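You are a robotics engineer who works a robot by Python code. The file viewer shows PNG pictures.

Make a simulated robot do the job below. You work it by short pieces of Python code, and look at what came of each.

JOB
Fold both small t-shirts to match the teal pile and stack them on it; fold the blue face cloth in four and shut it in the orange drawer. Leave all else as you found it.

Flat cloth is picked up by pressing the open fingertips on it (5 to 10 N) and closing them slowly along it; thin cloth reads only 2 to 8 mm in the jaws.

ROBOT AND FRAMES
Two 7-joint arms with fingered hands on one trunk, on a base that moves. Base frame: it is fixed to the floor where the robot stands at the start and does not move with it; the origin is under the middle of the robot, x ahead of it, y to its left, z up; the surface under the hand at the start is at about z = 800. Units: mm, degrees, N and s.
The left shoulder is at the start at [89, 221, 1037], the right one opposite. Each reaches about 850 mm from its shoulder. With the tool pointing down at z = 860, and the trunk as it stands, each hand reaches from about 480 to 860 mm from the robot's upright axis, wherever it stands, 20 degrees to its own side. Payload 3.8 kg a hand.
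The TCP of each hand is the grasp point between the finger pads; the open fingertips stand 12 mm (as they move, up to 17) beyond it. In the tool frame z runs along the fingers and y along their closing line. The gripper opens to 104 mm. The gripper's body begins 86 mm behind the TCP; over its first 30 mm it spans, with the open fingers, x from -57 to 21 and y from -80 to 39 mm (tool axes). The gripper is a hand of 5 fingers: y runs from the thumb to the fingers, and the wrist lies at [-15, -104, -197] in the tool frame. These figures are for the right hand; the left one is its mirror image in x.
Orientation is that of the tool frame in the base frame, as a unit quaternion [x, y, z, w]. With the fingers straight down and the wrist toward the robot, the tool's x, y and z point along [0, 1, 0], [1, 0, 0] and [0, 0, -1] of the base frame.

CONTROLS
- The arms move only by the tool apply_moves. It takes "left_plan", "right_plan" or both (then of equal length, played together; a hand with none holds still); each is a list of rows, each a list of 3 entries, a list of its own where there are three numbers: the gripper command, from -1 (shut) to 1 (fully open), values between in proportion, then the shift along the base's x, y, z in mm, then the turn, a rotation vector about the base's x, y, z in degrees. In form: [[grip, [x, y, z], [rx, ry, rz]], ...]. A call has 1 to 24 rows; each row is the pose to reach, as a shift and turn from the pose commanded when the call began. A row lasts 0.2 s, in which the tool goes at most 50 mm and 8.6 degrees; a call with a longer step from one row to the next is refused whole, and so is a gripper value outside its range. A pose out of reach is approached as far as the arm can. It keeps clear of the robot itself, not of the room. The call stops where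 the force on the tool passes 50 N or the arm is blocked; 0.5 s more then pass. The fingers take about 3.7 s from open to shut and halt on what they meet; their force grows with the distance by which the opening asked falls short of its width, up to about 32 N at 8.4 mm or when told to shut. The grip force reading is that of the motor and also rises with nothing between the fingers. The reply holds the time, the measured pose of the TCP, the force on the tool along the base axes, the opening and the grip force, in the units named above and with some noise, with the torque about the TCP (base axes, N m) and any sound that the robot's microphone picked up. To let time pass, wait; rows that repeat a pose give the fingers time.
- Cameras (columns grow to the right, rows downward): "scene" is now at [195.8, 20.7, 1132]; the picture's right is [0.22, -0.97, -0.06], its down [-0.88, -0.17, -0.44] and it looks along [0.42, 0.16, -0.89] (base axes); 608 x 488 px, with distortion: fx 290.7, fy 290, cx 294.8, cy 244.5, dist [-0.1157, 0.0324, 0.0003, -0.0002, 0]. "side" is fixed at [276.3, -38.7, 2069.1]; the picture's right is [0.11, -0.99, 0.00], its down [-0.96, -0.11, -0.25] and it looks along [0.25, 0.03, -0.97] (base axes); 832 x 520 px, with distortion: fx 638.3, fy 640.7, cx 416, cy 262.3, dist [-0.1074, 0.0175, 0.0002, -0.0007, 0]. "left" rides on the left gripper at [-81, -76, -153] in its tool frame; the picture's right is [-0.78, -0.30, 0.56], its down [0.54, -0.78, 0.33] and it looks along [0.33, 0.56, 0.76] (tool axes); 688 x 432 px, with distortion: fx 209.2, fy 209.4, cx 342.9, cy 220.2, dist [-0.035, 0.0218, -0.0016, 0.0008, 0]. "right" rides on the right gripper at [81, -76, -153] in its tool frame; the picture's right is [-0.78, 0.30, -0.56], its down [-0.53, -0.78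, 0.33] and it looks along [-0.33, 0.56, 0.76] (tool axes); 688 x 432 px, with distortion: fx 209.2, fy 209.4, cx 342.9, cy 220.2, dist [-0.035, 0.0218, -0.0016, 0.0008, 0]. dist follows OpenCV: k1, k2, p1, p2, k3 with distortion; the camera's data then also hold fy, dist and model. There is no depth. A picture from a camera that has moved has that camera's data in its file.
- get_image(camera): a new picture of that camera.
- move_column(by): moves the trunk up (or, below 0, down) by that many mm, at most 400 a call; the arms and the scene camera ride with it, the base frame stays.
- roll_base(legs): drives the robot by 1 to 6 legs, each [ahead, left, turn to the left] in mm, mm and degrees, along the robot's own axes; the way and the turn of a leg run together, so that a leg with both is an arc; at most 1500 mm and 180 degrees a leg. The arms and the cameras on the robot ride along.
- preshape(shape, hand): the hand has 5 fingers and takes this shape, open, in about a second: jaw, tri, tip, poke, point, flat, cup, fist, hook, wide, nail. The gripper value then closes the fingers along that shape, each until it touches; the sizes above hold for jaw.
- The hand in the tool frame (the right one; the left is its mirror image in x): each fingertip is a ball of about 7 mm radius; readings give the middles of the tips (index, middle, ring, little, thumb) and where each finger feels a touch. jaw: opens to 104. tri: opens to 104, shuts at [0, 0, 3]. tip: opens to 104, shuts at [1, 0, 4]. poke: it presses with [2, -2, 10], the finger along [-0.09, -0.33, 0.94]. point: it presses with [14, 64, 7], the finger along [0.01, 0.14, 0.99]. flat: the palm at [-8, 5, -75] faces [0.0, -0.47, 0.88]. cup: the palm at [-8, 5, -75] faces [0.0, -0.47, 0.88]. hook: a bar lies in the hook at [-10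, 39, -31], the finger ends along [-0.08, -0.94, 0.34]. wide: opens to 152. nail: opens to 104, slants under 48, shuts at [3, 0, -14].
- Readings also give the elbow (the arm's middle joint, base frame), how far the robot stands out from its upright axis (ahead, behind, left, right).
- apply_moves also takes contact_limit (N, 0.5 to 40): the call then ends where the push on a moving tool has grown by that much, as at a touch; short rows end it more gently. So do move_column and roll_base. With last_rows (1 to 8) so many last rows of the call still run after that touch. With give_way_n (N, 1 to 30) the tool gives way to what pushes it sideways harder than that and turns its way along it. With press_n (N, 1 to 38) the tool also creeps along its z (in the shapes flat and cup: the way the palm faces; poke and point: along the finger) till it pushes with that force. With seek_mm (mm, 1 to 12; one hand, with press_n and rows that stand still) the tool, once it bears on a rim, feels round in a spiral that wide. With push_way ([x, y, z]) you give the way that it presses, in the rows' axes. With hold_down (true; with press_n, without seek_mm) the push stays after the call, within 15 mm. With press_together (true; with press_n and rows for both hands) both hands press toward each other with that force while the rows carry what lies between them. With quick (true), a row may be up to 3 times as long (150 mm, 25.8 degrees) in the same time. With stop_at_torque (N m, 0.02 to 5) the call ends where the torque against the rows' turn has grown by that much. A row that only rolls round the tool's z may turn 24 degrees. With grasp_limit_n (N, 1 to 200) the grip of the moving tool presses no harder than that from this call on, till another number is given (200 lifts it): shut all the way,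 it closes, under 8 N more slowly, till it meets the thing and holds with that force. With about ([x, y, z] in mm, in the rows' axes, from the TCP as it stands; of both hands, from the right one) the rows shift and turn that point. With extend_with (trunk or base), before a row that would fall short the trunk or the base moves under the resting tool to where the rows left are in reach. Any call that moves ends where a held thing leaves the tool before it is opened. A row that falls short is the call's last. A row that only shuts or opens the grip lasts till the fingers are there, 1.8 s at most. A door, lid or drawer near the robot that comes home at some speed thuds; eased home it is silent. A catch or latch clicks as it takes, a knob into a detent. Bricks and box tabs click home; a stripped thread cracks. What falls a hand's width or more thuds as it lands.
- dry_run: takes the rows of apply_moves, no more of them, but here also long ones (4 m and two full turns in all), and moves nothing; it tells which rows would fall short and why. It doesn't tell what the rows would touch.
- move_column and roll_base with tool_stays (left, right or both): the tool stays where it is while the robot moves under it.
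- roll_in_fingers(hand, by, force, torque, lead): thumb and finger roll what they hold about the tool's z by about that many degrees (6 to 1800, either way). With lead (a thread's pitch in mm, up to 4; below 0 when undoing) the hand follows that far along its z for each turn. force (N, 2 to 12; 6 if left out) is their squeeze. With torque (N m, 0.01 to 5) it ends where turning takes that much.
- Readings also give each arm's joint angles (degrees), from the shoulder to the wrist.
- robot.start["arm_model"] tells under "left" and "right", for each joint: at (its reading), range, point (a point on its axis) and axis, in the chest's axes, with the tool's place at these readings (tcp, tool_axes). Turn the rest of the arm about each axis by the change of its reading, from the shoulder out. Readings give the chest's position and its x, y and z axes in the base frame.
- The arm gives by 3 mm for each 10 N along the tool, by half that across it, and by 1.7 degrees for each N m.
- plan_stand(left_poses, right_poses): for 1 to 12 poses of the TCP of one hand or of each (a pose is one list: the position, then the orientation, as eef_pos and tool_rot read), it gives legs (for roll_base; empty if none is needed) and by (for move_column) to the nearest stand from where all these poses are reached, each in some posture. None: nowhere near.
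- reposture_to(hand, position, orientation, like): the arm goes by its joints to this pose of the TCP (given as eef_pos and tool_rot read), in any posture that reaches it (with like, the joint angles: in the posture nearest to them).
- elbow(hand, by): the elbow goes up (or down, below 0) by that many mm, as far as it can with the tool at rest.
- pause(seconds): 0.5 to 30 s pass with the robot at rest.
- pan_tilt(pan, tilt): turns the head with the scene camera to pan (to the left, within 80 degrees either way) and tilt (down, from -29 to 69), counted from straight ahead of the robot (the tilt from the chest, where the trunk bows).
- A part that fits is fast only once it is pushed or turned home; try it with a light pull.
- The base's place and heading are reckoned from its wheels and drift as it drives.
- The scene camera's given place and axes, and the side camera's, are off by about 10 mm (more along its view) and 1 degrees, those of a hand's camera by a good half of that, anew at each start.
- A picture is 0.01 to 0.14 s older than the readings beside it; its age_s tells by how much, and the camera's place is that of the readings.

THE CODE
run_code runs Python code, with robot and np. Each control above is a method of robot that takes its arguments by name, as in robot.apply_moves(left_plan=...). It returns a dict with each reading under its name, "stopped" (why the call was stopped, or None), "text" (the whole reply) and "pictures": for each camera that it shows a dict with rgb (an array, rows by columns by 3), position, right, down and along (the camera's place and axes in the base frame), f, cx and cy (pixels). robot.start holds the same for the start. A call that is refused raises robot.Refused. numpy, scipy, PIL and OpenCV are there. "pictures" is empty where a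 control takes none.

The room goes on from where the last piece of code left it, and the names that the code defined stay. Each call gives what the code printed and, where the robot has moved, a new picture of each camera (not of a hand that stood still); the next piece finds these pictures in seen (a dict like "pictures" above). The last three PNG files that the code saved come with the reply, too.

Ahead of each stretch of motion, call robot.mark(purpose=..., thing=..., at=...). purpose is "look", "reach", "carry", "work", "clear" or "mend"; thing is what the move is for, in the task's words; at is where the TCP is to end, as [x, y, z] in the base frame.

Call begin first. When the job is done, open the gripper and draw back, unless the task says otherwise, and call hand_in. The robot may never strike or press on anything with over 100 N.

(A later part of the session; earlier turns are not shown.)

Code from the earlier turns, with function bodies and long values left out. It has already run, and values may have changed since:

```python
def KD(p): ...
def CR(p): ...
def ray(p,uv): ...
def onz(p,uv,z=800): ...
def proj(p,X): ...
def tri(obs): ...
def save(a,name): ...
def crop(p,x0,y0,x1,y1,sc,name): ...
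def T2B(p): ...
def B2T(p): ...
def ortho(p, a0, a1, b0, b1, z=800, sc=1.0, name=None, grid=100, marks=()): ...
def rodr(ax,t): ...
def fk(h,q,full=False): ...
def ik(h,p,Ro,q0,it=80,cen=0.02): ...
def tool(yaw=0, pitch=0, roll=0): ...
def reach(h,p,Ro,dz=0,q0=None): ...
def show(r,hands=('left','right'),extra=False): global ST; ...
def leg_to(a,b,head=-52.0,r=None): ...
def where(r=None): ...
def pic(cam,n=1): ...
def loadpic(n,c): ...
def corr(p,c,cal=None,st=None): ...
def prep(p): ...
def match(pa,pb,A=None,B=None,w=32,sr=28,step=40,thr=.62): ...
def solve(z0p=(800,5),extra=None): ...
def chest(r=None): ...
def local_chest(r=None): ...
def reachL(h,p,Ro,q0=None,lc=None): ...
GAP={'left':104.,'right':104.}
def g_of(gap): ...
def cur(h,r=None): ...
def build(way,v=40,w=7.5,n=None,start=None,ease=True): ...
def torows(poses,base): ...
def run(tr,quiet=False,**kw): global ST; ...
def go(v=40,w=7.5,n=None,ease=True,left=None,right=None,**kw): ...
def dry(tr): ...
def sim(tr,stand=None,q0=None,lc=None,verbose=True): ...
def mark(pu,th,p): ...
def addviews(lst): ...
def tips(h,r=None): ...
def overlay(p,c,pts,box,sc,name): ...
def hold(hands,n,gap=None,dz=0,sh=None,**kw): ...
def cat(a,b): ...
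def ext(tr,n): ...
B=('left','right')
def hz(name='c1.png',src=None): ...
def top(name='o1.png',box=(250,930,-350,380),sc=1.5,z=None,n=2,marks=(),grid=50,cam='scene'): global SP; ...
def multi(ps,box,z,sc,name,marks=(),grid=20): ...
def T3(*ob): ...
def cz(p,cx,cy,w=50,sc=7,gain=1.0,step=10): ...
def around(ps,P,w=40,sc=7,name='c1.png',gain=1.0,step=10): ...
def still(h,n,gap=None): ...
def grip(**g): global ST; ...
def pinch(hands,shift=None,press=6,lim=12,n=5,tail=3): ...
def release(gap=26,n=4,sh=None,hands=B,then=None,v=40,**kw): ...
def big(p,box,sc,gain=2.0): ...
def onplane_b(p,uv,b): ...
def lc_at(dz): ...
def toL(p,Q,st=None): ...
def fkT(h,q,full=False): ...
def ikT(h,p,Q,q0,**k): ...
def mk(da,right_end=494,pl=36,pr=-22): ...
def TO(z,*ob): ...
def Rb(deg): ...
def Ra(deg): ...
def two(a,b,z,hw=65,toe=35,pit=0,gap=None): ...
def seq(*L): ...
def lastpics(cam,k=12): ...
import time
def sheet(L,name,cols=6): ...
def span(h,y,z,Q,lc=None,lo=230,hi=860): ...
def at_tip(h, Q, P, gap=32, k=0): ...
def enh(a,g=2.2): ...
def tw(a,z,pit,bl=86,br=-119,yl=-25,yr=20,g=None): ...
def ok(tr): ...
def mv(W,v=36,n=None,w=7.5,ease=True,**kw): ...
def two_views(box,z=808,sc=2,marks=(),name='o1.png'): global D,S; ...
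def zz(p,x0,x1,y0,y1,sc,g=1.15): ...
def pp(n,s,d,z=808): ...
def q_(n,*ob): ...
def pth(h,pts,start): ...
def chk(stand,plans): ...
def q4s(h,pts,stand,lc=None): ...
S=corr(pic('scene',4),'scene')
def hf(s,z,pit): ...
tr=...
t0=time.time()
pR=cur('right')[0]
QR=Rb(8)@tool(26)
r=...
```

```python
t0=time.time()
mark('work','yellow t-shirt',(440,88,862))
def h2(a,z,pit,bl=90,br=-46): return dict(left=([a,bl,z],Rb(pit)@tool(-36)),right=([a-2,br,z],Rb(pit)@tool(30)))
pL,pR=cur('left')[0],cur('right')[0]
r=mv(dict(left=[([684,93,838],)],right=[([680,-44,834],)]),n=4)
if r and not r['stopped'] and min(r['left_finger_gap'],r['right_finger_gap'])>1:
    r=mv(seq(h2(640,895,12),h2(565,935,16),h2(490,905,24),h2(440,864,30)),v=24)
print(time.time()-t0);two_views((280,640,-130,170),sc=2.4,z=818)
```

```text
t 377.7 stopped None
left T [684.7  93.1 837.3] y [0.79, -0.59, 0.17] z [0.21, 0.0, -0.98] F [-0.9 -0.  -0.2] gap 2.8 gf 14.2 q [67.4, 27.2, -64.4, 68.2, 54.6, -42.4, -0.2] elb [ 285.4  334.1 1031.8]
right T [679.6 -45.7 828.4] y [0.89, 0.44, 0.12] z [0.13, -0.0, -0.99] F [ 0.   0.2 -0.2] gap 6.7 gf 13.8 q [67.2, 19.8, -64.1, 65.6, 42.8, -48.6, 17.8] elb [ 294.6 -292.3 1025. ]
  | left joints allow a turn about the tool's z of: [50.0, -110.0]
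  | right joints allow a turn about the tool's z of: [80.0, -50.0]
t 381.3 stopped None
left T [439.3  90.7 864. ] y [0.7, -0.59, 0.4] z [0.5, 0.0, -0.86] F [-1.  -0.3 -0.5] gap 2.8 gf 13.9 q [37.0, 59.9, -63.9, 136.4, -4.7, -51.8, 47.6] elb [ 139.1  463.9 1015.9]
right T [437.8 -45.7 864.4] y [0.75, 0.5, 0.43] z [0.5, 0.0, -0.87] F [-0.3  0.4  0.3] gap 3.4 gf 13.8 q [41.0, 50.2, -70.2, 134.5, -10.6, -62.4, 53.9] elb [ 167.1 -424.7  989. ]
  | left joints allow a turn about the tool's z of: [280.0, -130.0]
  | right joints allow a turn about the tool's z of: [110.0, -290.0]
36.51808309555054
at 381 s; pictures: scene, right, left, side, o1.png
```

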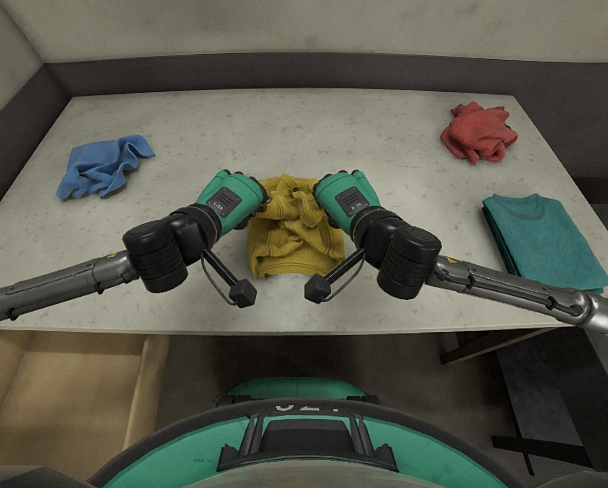

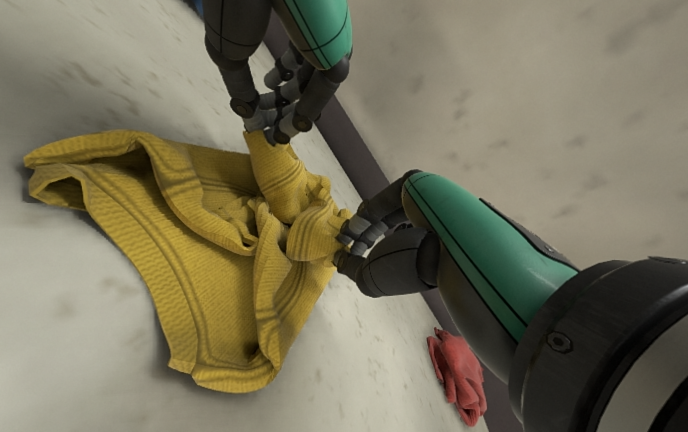

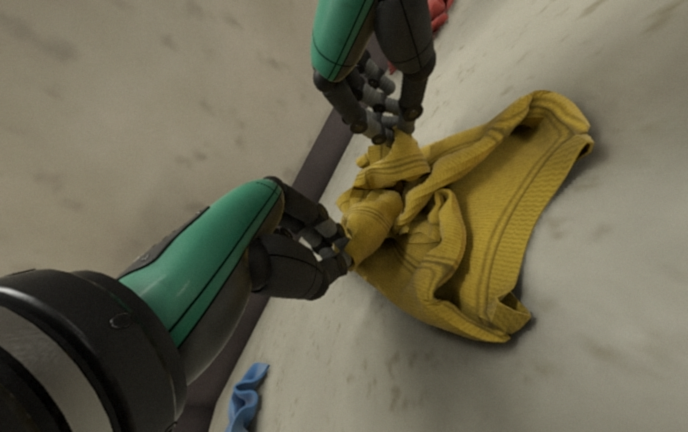

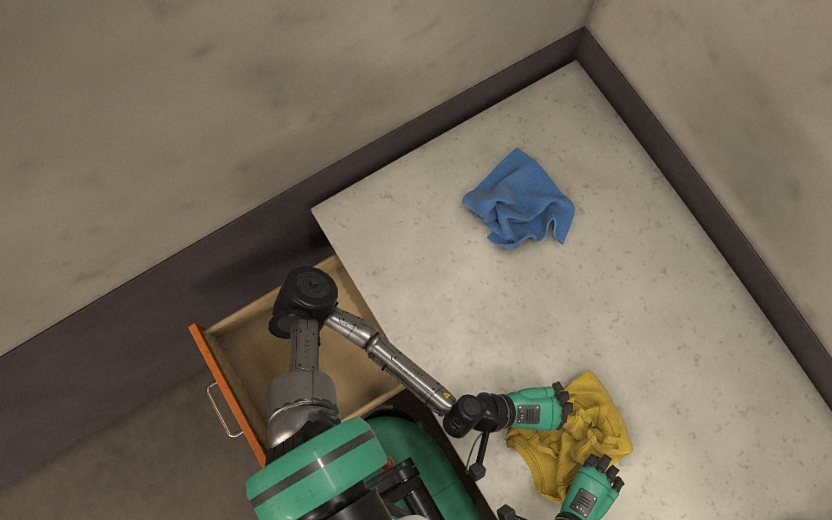

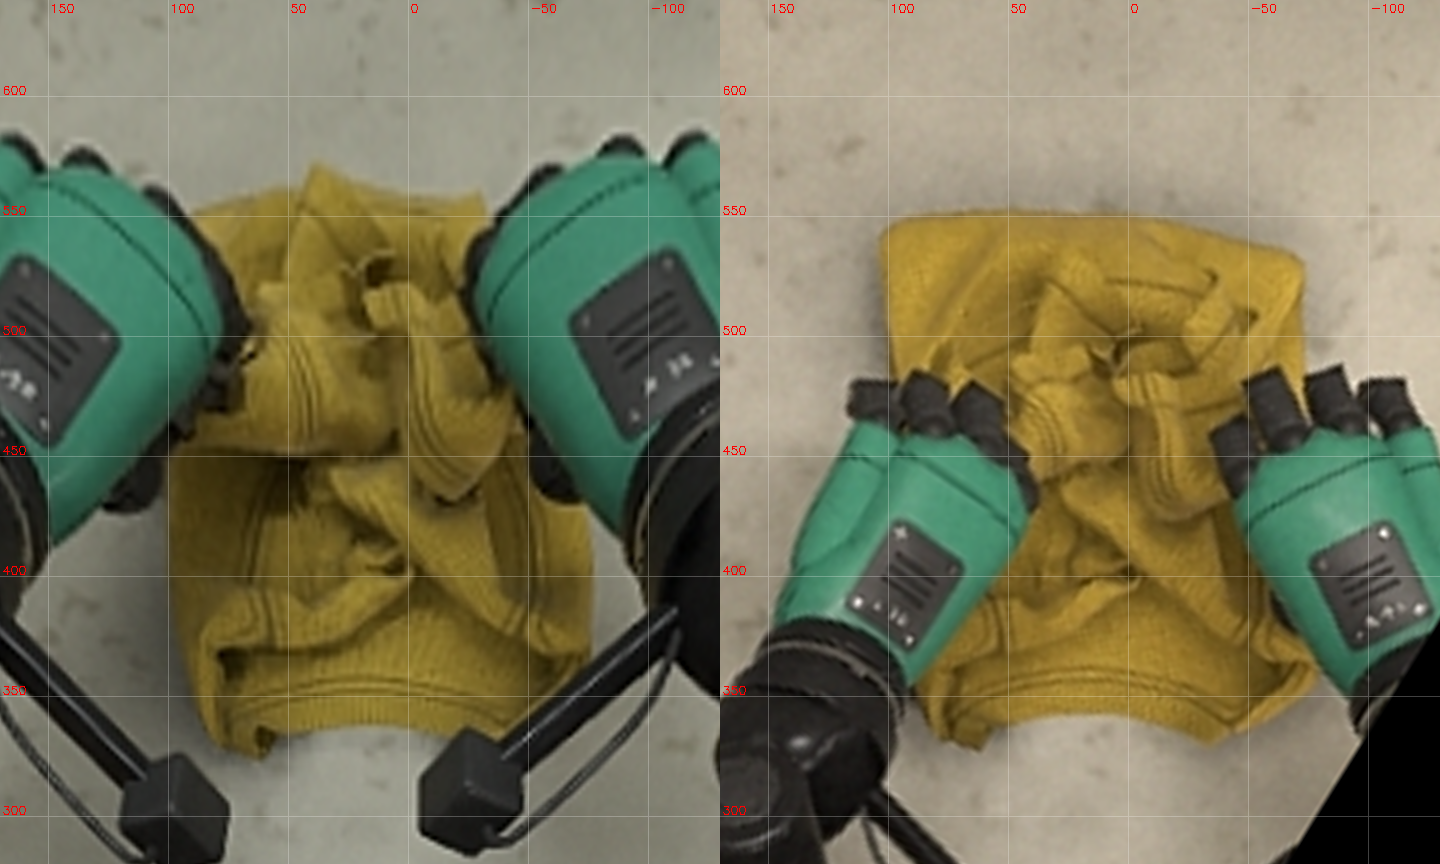

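```python
t0=time.time()
pL,Q0=cur('left');pR,Q1=cur('right')
a=build(dict(left=[([420,92,852],Rb(24)@tool(-36))],right=[([436,-48,852],Rb(24)@tool(30))]),n=3,ease=False)
st={h:a[h][-1][:2] for h in B}
b={h:[(st[h][0]+[-1.5*(i+1),0,1.0*(i+1)],st[h][1],7.5*(i+1)) for i in range(4)] for h in B}
GAPo=dict(GAP);GAP.update(left=30,right=30)
c=build(dict(left=[([408,100,895],Rb(12)@tool(-38),34),([480,150,915],Rb(-10)@tool(-40),46)],right=[([424,-56,895],Rb(12)@tool(32),34),([490,-115,915],Rb(-10)@tool(38),46)]),v=32,start={h:b[h][-1][:2] for h in B});GAP.update(GAPo)
tr=cat(cat(a,b),c)
if ok(tr):
    mark('clear','yellow t-shirt',(480,150,915));r=run(tr)
print(time.time()-t0);two_views((280,620,-130,170),sc=2.6,z=825)
```

```text
t 384.6 stopped None
left T [480.7 149.6 915.4] y [0.76, -0.64, -0.13] z [-0.17, -0.01, -0.98] F [-1.1 -0.7  0.3] gap 44.5 gf 0.1 q [63.5, 55.3, -55.8, 110.4, 75.8, -71.0, 10.0] elb [ 208.4  450.1 1067. ]
right T [ 490.  -114.4  915.2] y [0.77, 0.62, -0.13] z [-0.17, -0.0, -0.99] F [ 0.4 -0.2 -0.3] gap 44.5 gf 0.1 q [64.3, 49.0, -56.1, 108.6, 70.7, -73.6, 14.6] elb [ 227.8 -423.  1055.9]
  | left joints allow a turn about the tool's z of: [170.0, -170.0]
  | right joints allow a turn about the tool's z of: [170.0, -160.0]
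22.630289554595947
at 385 s; pictures: scene, right, left, side, o1.png
```

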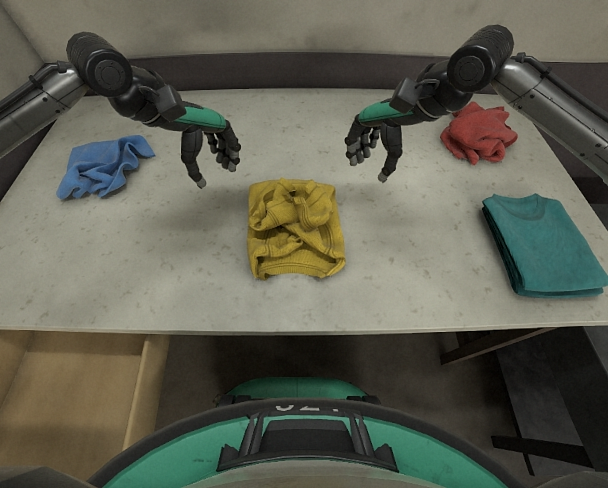

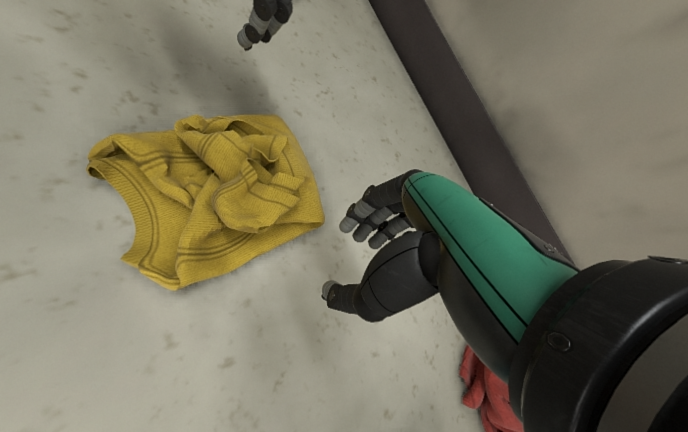

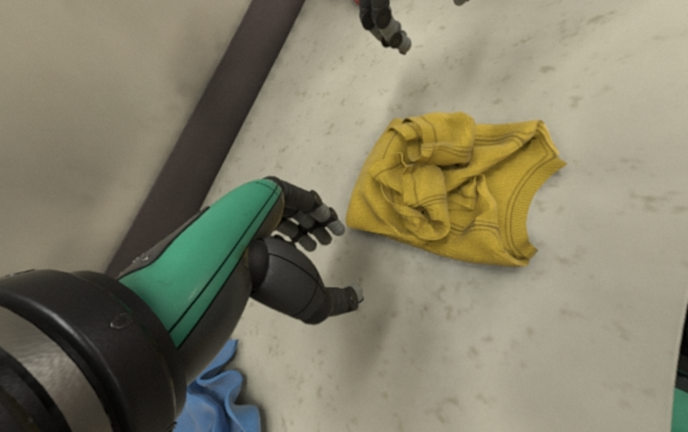

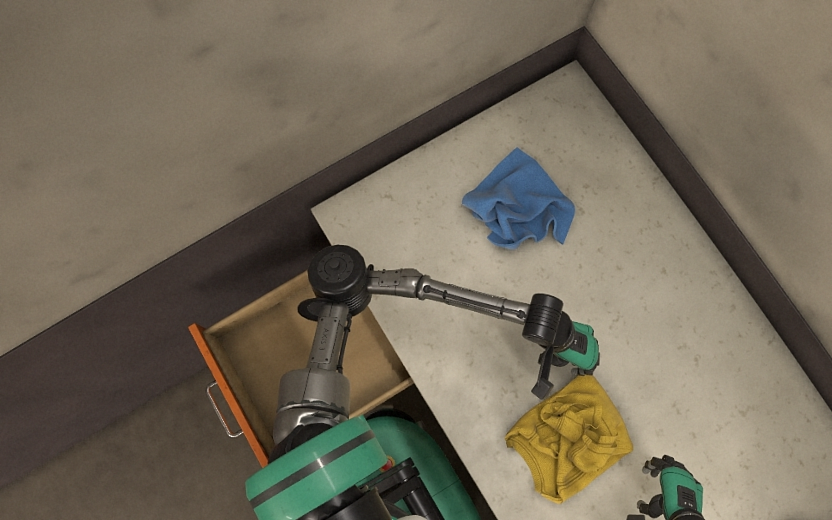

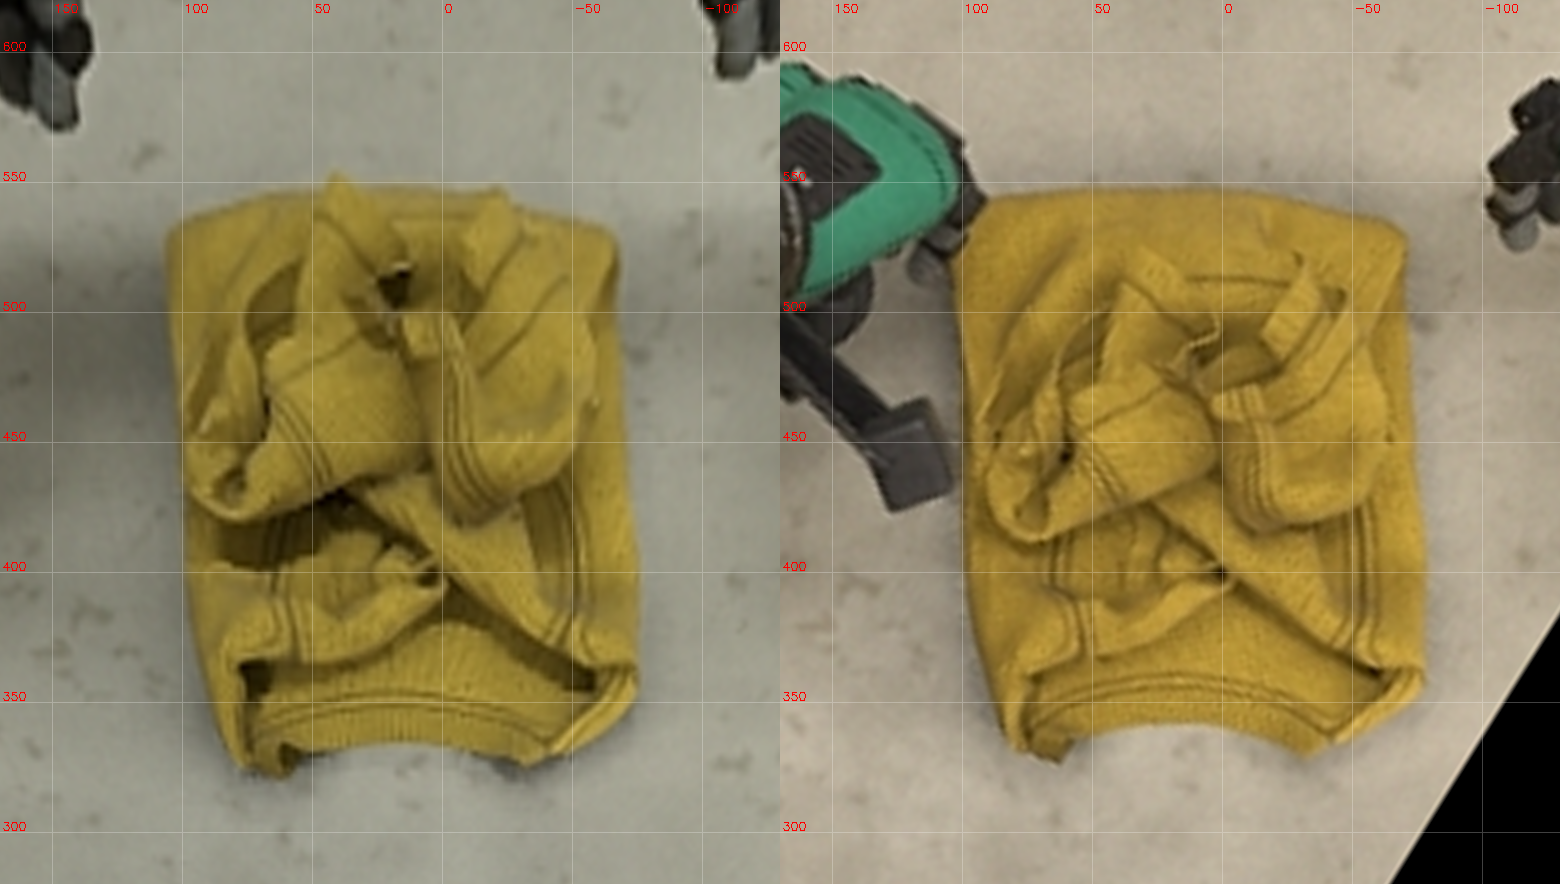

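```python
L=corr(pic('left',2),'left');Rr=corr(pic('right',2),'right')
save(np.hstack([zz(Rr,160,335,105,245,5),zz(L,340,490,105,245,5)]),'c1.png')
pp('lip L tip',(553,40),(525,30),825);pp('lip R tip',(547,-22),(522,-29),825);pp('crest L',(420,80),(412,72),825);pp('crest R',(419,-10),(415,-15),825);pp('hole',(435,80),(420,72),825);pp('seamR',(497,-3),(470,-10),825);pp('seamL',(466,62),(448,54),825)
for z in (830,845,860): pass
save(np.vstack([np.hstack([ortho(p,400,570,-80,110,z=z,sc=2.6,grid=50) for p in (L,Rr,S)]) for z in (830,850)]),'c2.png')
```

```text
lip L tip [514.1  36.1 865.9] [1.1, 1.1]
lip R tip [512.2 -21.  862.3] [1.6, 1.6]
crest L [407.9  75.3 844.7] [1.7, 1.7]
crest R [412.7 -11.4 835.6] [1.9, 1.9]
hole [414.7  75.  854.4] [0.4, 0.4]
seamR [460.4  -2.5 869. ] [0.7, 0.7]
seamL [441.5  57.8 857.2] [0.4, 0.4]
at 385 s; pictures: c1.png, c2.png
```

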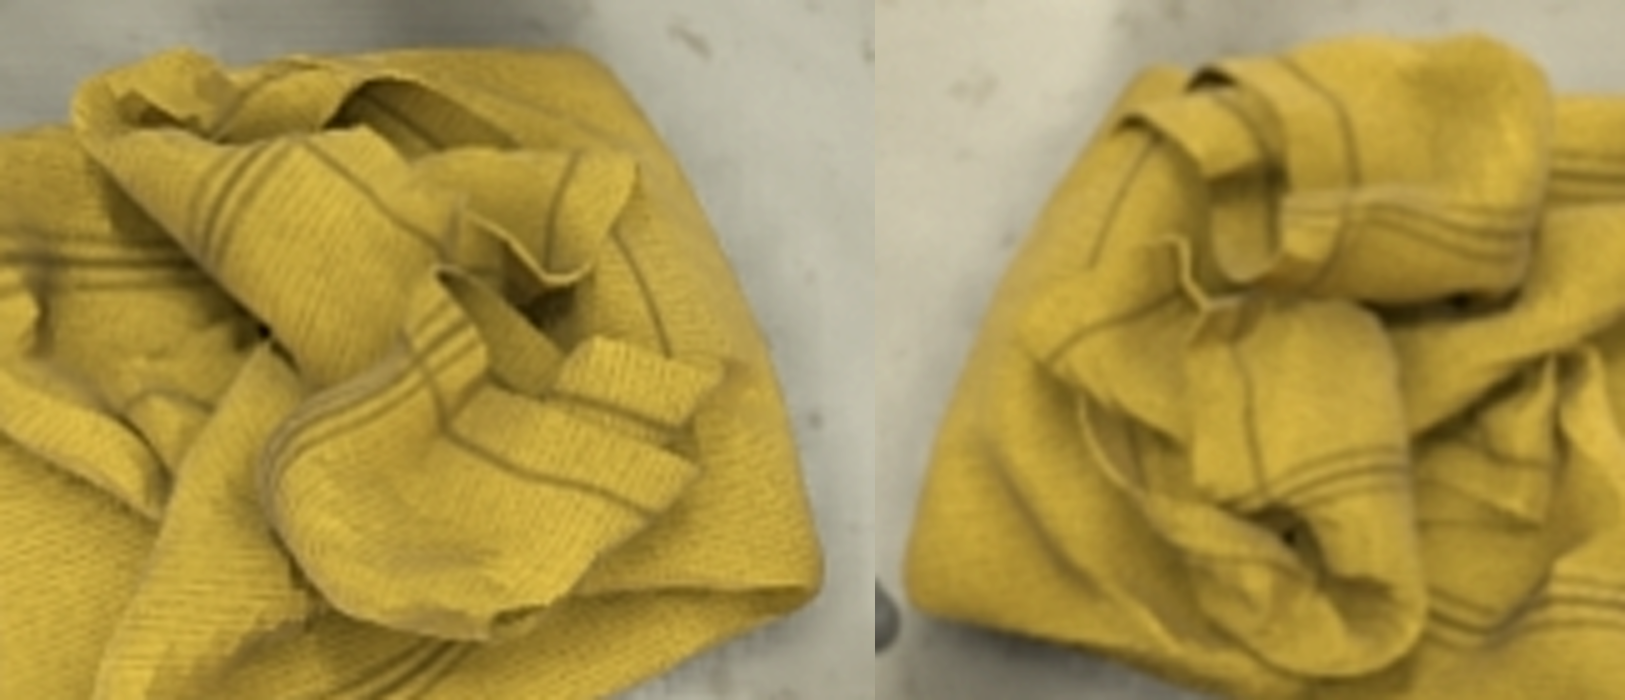

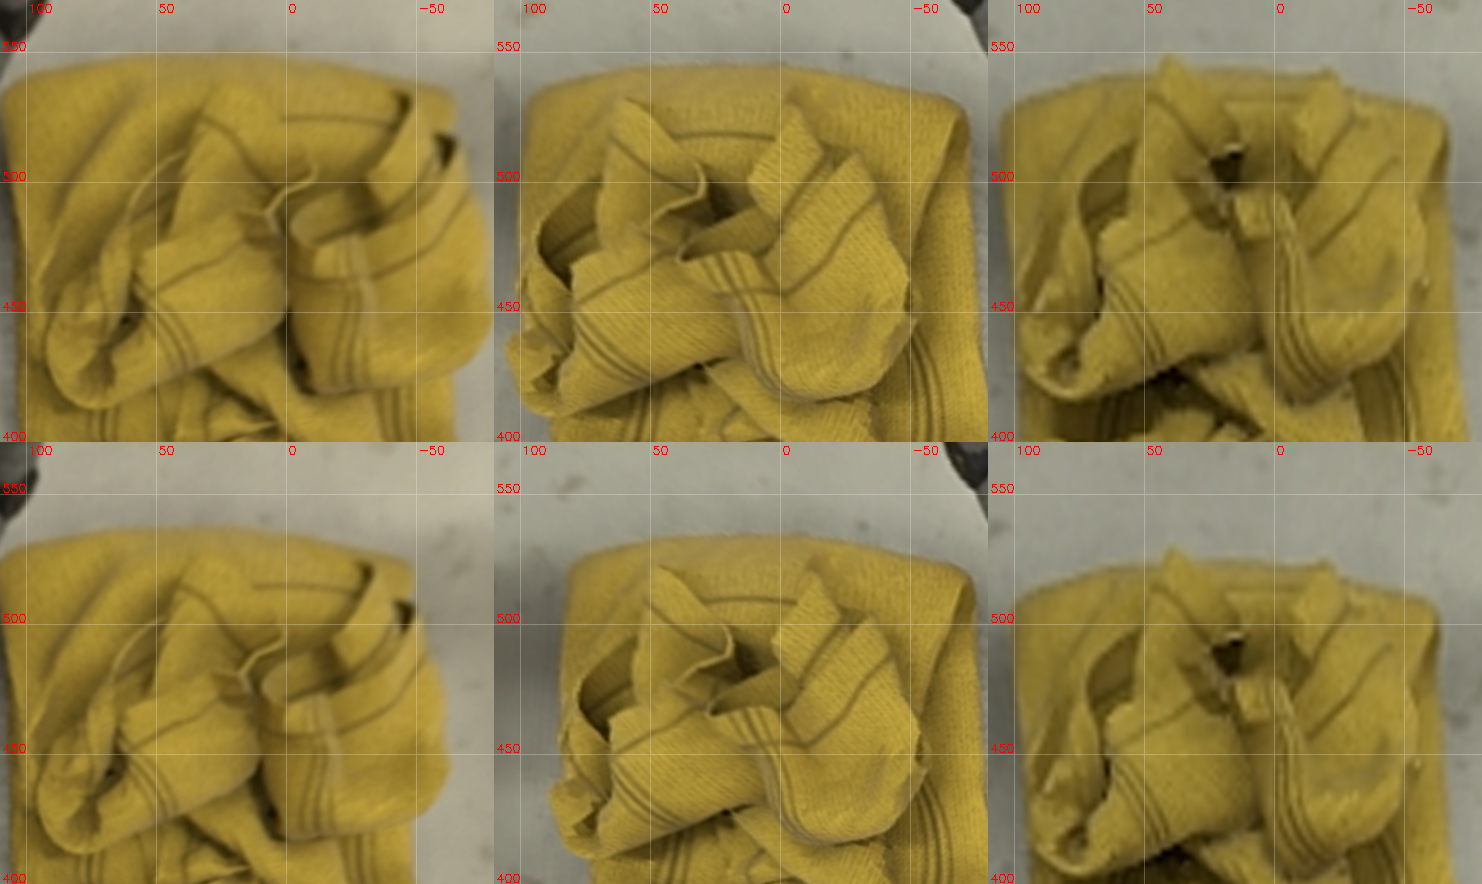

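```python
t0=time.time()
QR=tool(4,-24);QL=tool(-75,18)
s0=at_tip('right',QR,(540,24,840),56);s1=at_tip('right',QR,(500,24,841),56);s2=at_tip('right',QR,(440,24,846),56);s3=at_tip('right',QR,(385,24,842),56)
pin=at_tip('left',QL,(522,96,818),14,4);print(s0,s3,pin)
a=build(dict(left=[(pin+[-8,25,50],tool(-65,10),24),(pin+[0,3,22],QL,14),(pin,QL,14)],right=[(s0+[8,-35,50],tool(14,-20),54),(s0+[5,0,24],QR,56),(s0+[2,0,0],QR,56)]),v=30)
GAPo=dict(GAP);GAP.update(left=14,right=56)
b=build(dict(right=[(s1,),(s2,),(s3,)]),v=16,start={'right':a['right'][-1][:2]});GAP.update(GAPo)
full=dict(left=a['left']+[a['left'][-1]]*len(b['right']),right=a['right']+b['right'])
if ok(full):
    mark('work','yellow t-shirt',s3);r=run(a)
    if not r['stopped']:
        r=run(hold(['left'],3,dz=-1),press_n=3,hold_down=True,quiet=True)
        if not r['stopped']: r=run(b)
print(time.time()-t0,tips('left'));two_views((280,620,-130,170),sc=2.6,z=825)
```

```text
[510.1  15.9 857.9] [355.1  15.9 859.9] [525.5  83.1 825.5]
t 386.7 stopped None
left T [524.8  83.  825.3] y [0.25, -0.92, 0.31] z [0.08, -0.3, -0.95] F [-1.5 -0.5  0.5] gap 15.7 gf 9.6 q [50.1, 42.9, -52.9, 88.2, 100.2, -51.3, -56.3] elb [ 212.4  405.  1000.1]
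right T [511.5  16.4 857.5] y [0.91, 0.06, -0.41] z [-0.41, -0.03, -0.91] F [ 0.9 -1.2 -0.1] gap 55.2 gf 0.2 q [72.3, 15.0, -69.2, 81.2, 52.7, -91.5, 54.9] elb [ 309.2 -266.8 1042.8]
  | left joints allow a turn about the tool's z of: [130.0, -140.0]
  | right joints allow a turn about the tool's z of: [80.0, -100.0]
t 391.0 stopped None
right T [355.   15.8 860.3] y [0.91, 0.07, -0.41] z [-0.41, -0.03, -0.91] F [ 0.9 -1.1 -0.2] gap 55.4 gf 0.1 q [63.7, 24.7, -71.9, 116.9, 50.2, -102.5, 76.2] elb [ 278.9 -315.6 1010. ]
  | left_still pressing with: 3
  | right joints allow a turn about the tool's z of: [130.0, -220.0]
46.043111085891724 [[522.1  72.4 819.2]
 [537.7  77.1 819.5]
 [553.1  87.6 821.2]
 [567.3  92.8 833.1]
 [522.2  88.6 816.1]]
at 391 s; pictures: scene, right, left, side, o1.png
```

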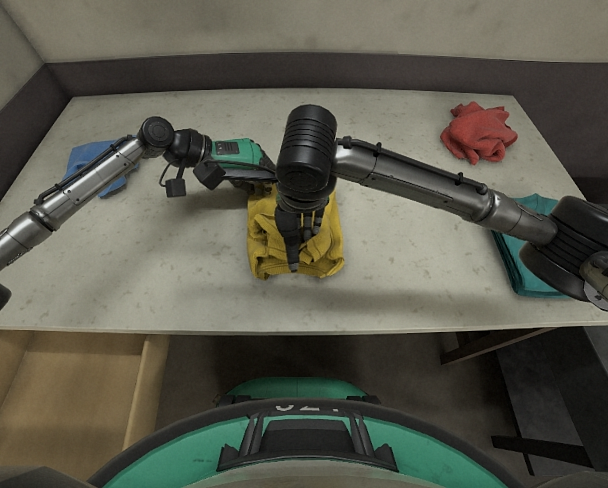

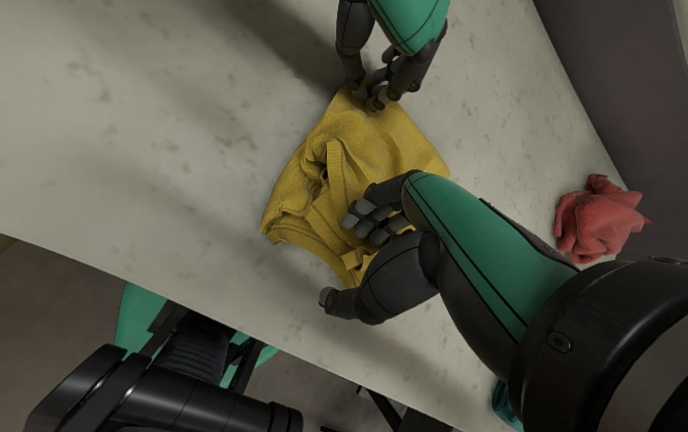

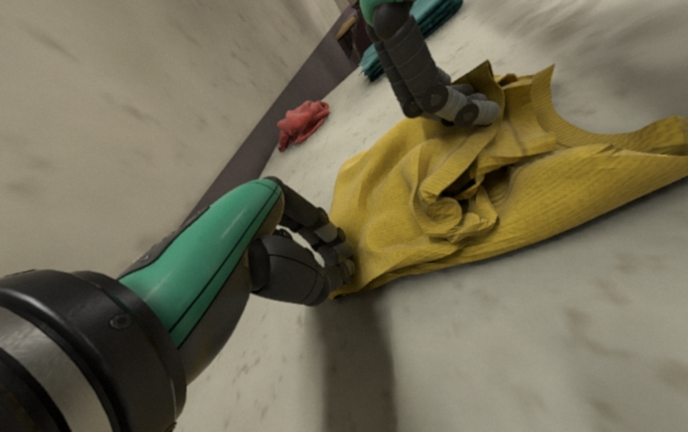

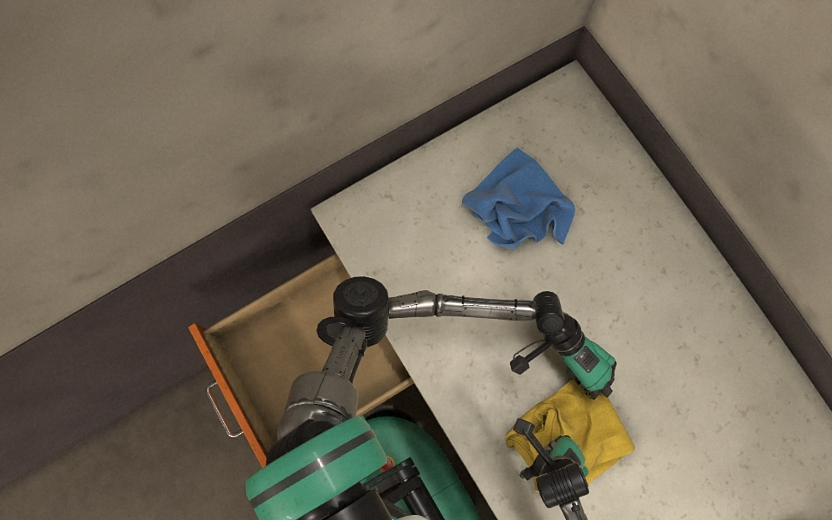

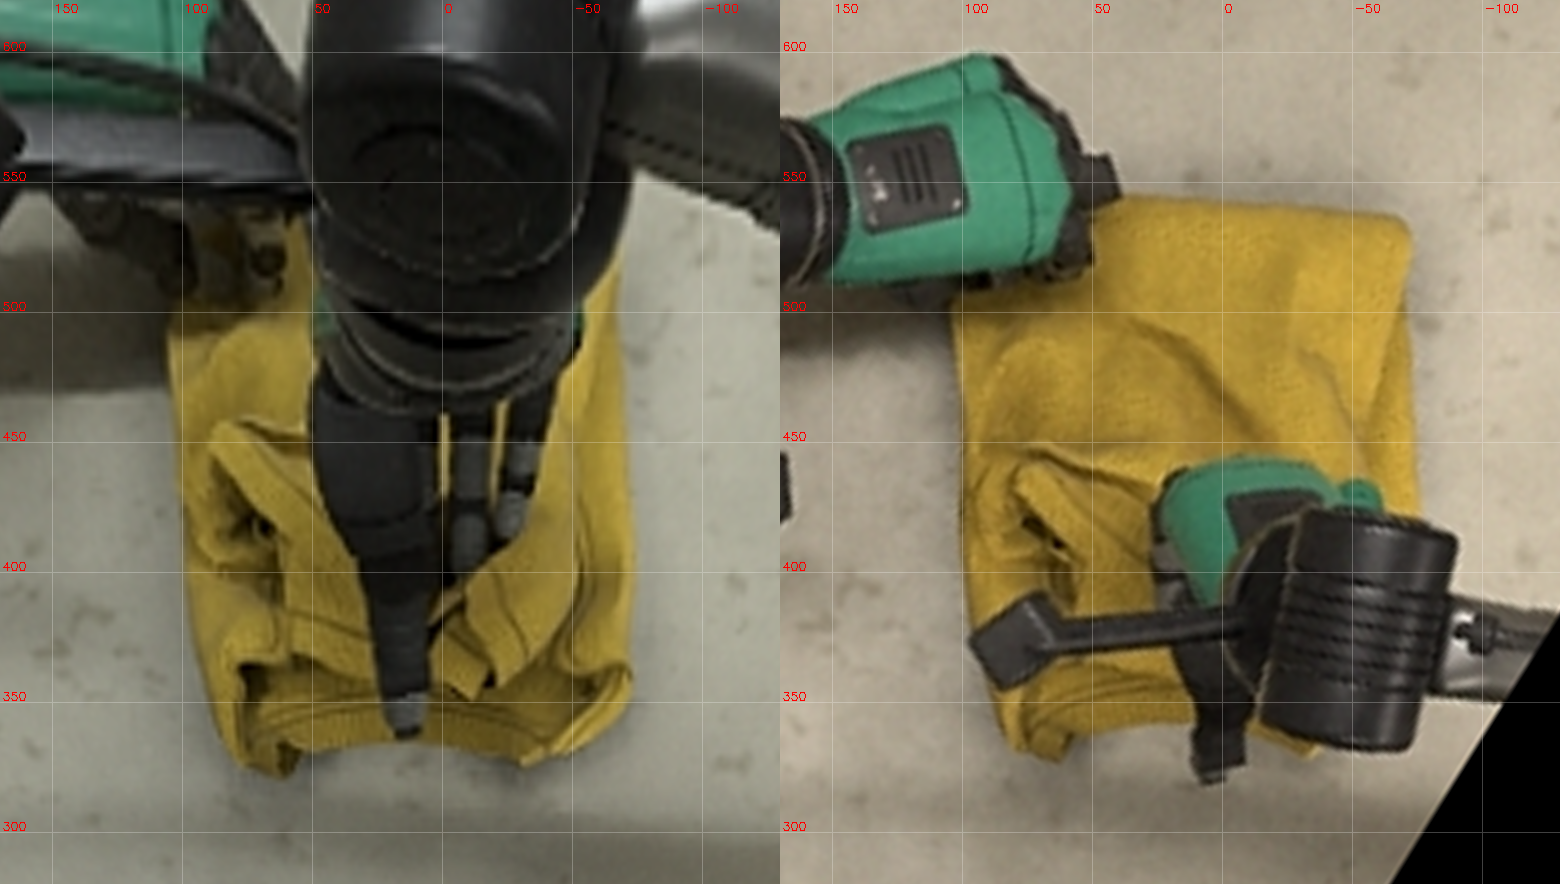

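```python
t0=time.time()
pL,pR=cur('left')[0],cur('right')[0]
s4=at_tip('right',QR,(345,24,834),56)
r=mv(dict(left=[(pL,),(pL+[0,12,35],None,20),([520,160,900],tool(-50,-5),44)],right=[(s4,),(s4+[-6,-6,40],),([430,-110,915],tool(30,-18),50)]),v=28)
print(time.time()-t0);two_views((280,620,-130,170),sc=2.6,z=825)
L=corr(pic('left',2),'left');Rr=corr(pic('right',2),'right')
```

```text
t 393.9 stopped None
left T [520.5 160.4 899.1] y [0.64, -0.76, -0.08] z [-0.05, 0.06, -1.0] F [-1.2 -0.4  0.2] gap 42.3 gf 0.0 q [64.9, 52.4, -58.1, 102.7, 75.8, -66.9, -6.9] elb [ 219.4  440.2 1063. ]
right T [ 430.7 -109.8  914.4] y [0.82, 0.47, -0.31] z [-0.27, -0.16, -0.95] F [ 0.6 -0.7 -0.5] gap 51.0 gf 0.0 q [73.2, 49.3, -67.2, 118.2, 67.4, -85.1, 34.1] elb [ 240.6 -421.6 1080. ]
  | left joints allow a turn about the tool's z of: [150.0, -180.0]
  | right joints allow a turn about the tool's z of: [160.0, -180.0]
14.662997961044312
at 394 s; pictures: scene, right, left, side, o1.png
```

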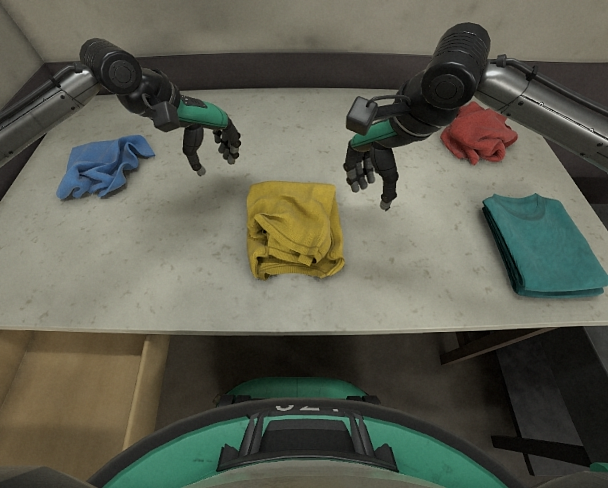

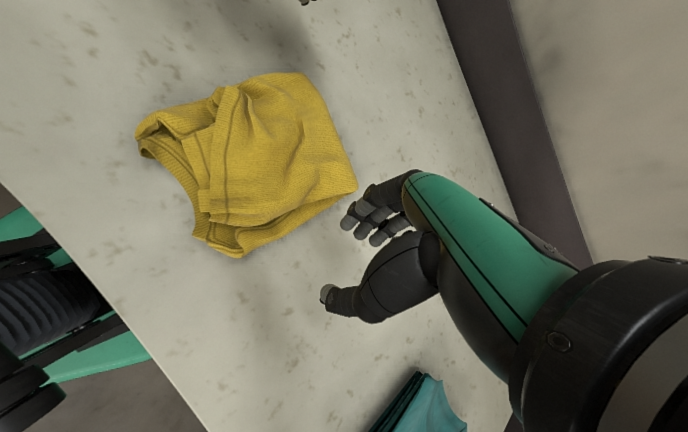

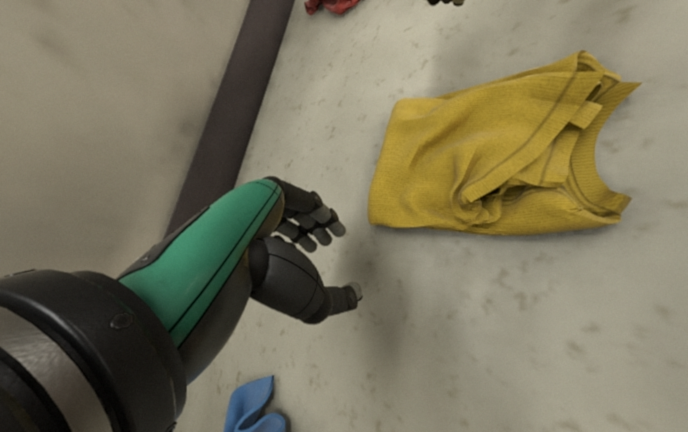

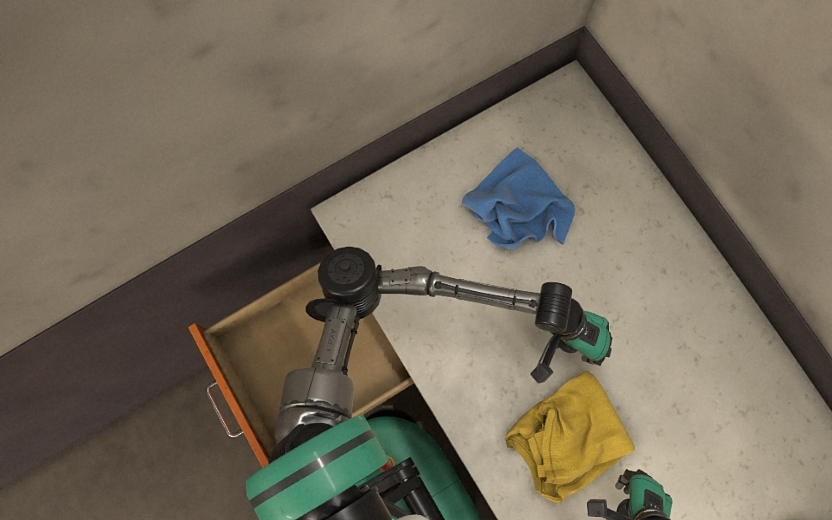

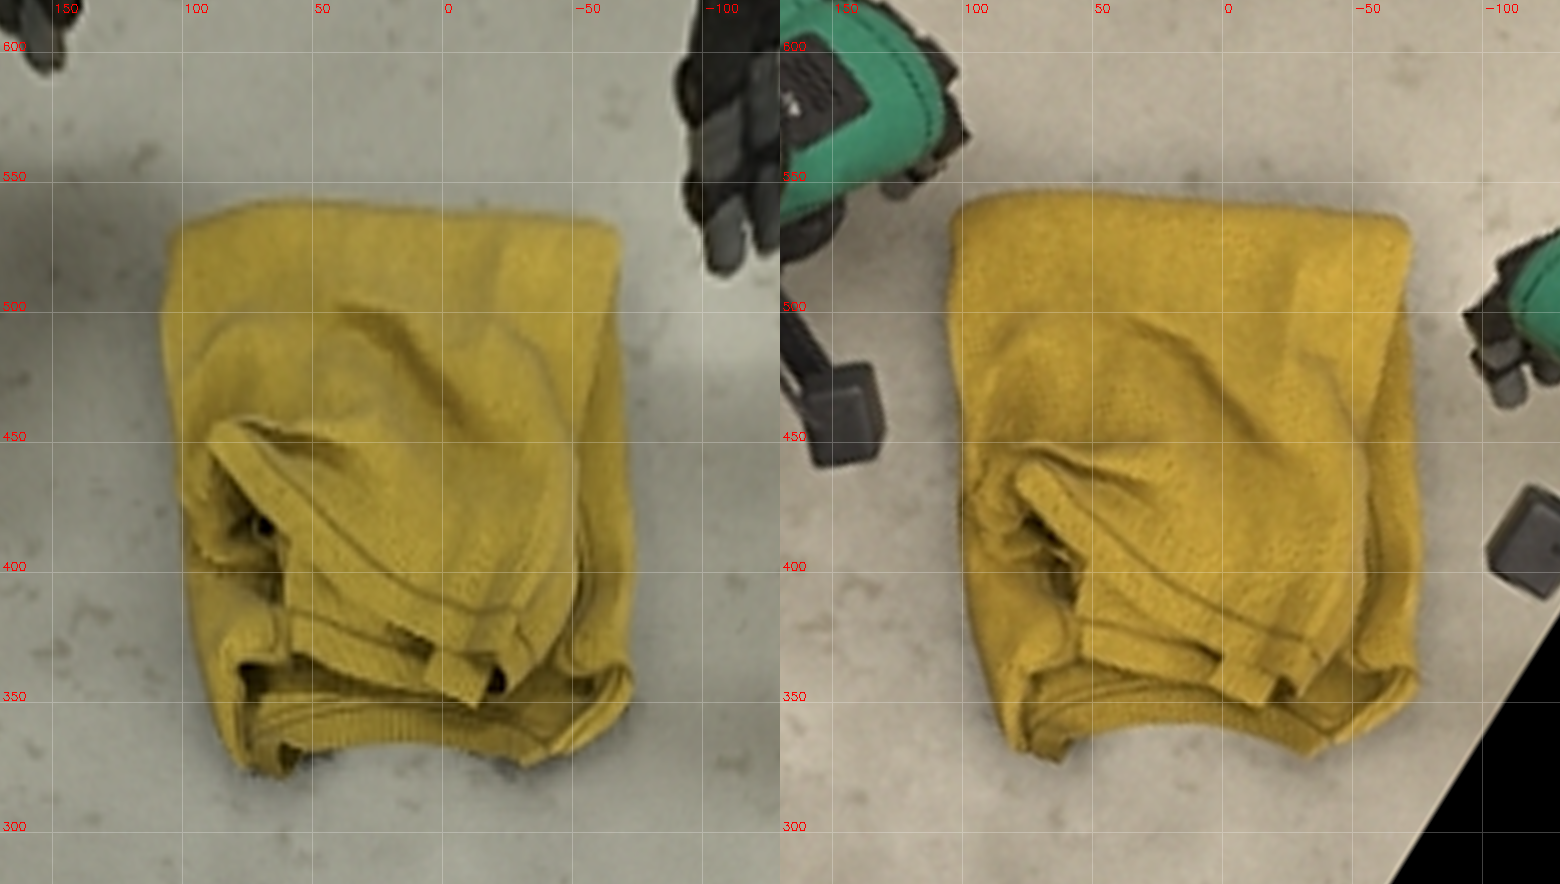

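```python
save(np.vstack([zz(L,355,645,40,250,4.4),zz(Rr,100,390,60,270,4.4)]),'c1.png')
pp('bunch',(456,85),(441,75),825);pp('hemR',(349,-12),(349,-18),825);pp('wr',(502,35),(496,33),825);pp('st',(385,-10),(378,-18),825)
save(zz(Rr,350,480,350,432,8),'c2.png')
```

```text
bunch [434.8  78.8 854.5] [1.3, 1.3]
hemR [347.6 -14.5 830. ] [2.8, 2.8]
wr [493.6  34.3 834.9] [0.1, 0.1]
st [374.4 -11.9 845. ] [2.9, 2.9]
at 394 s; pictures: c1.png, c2.png
```

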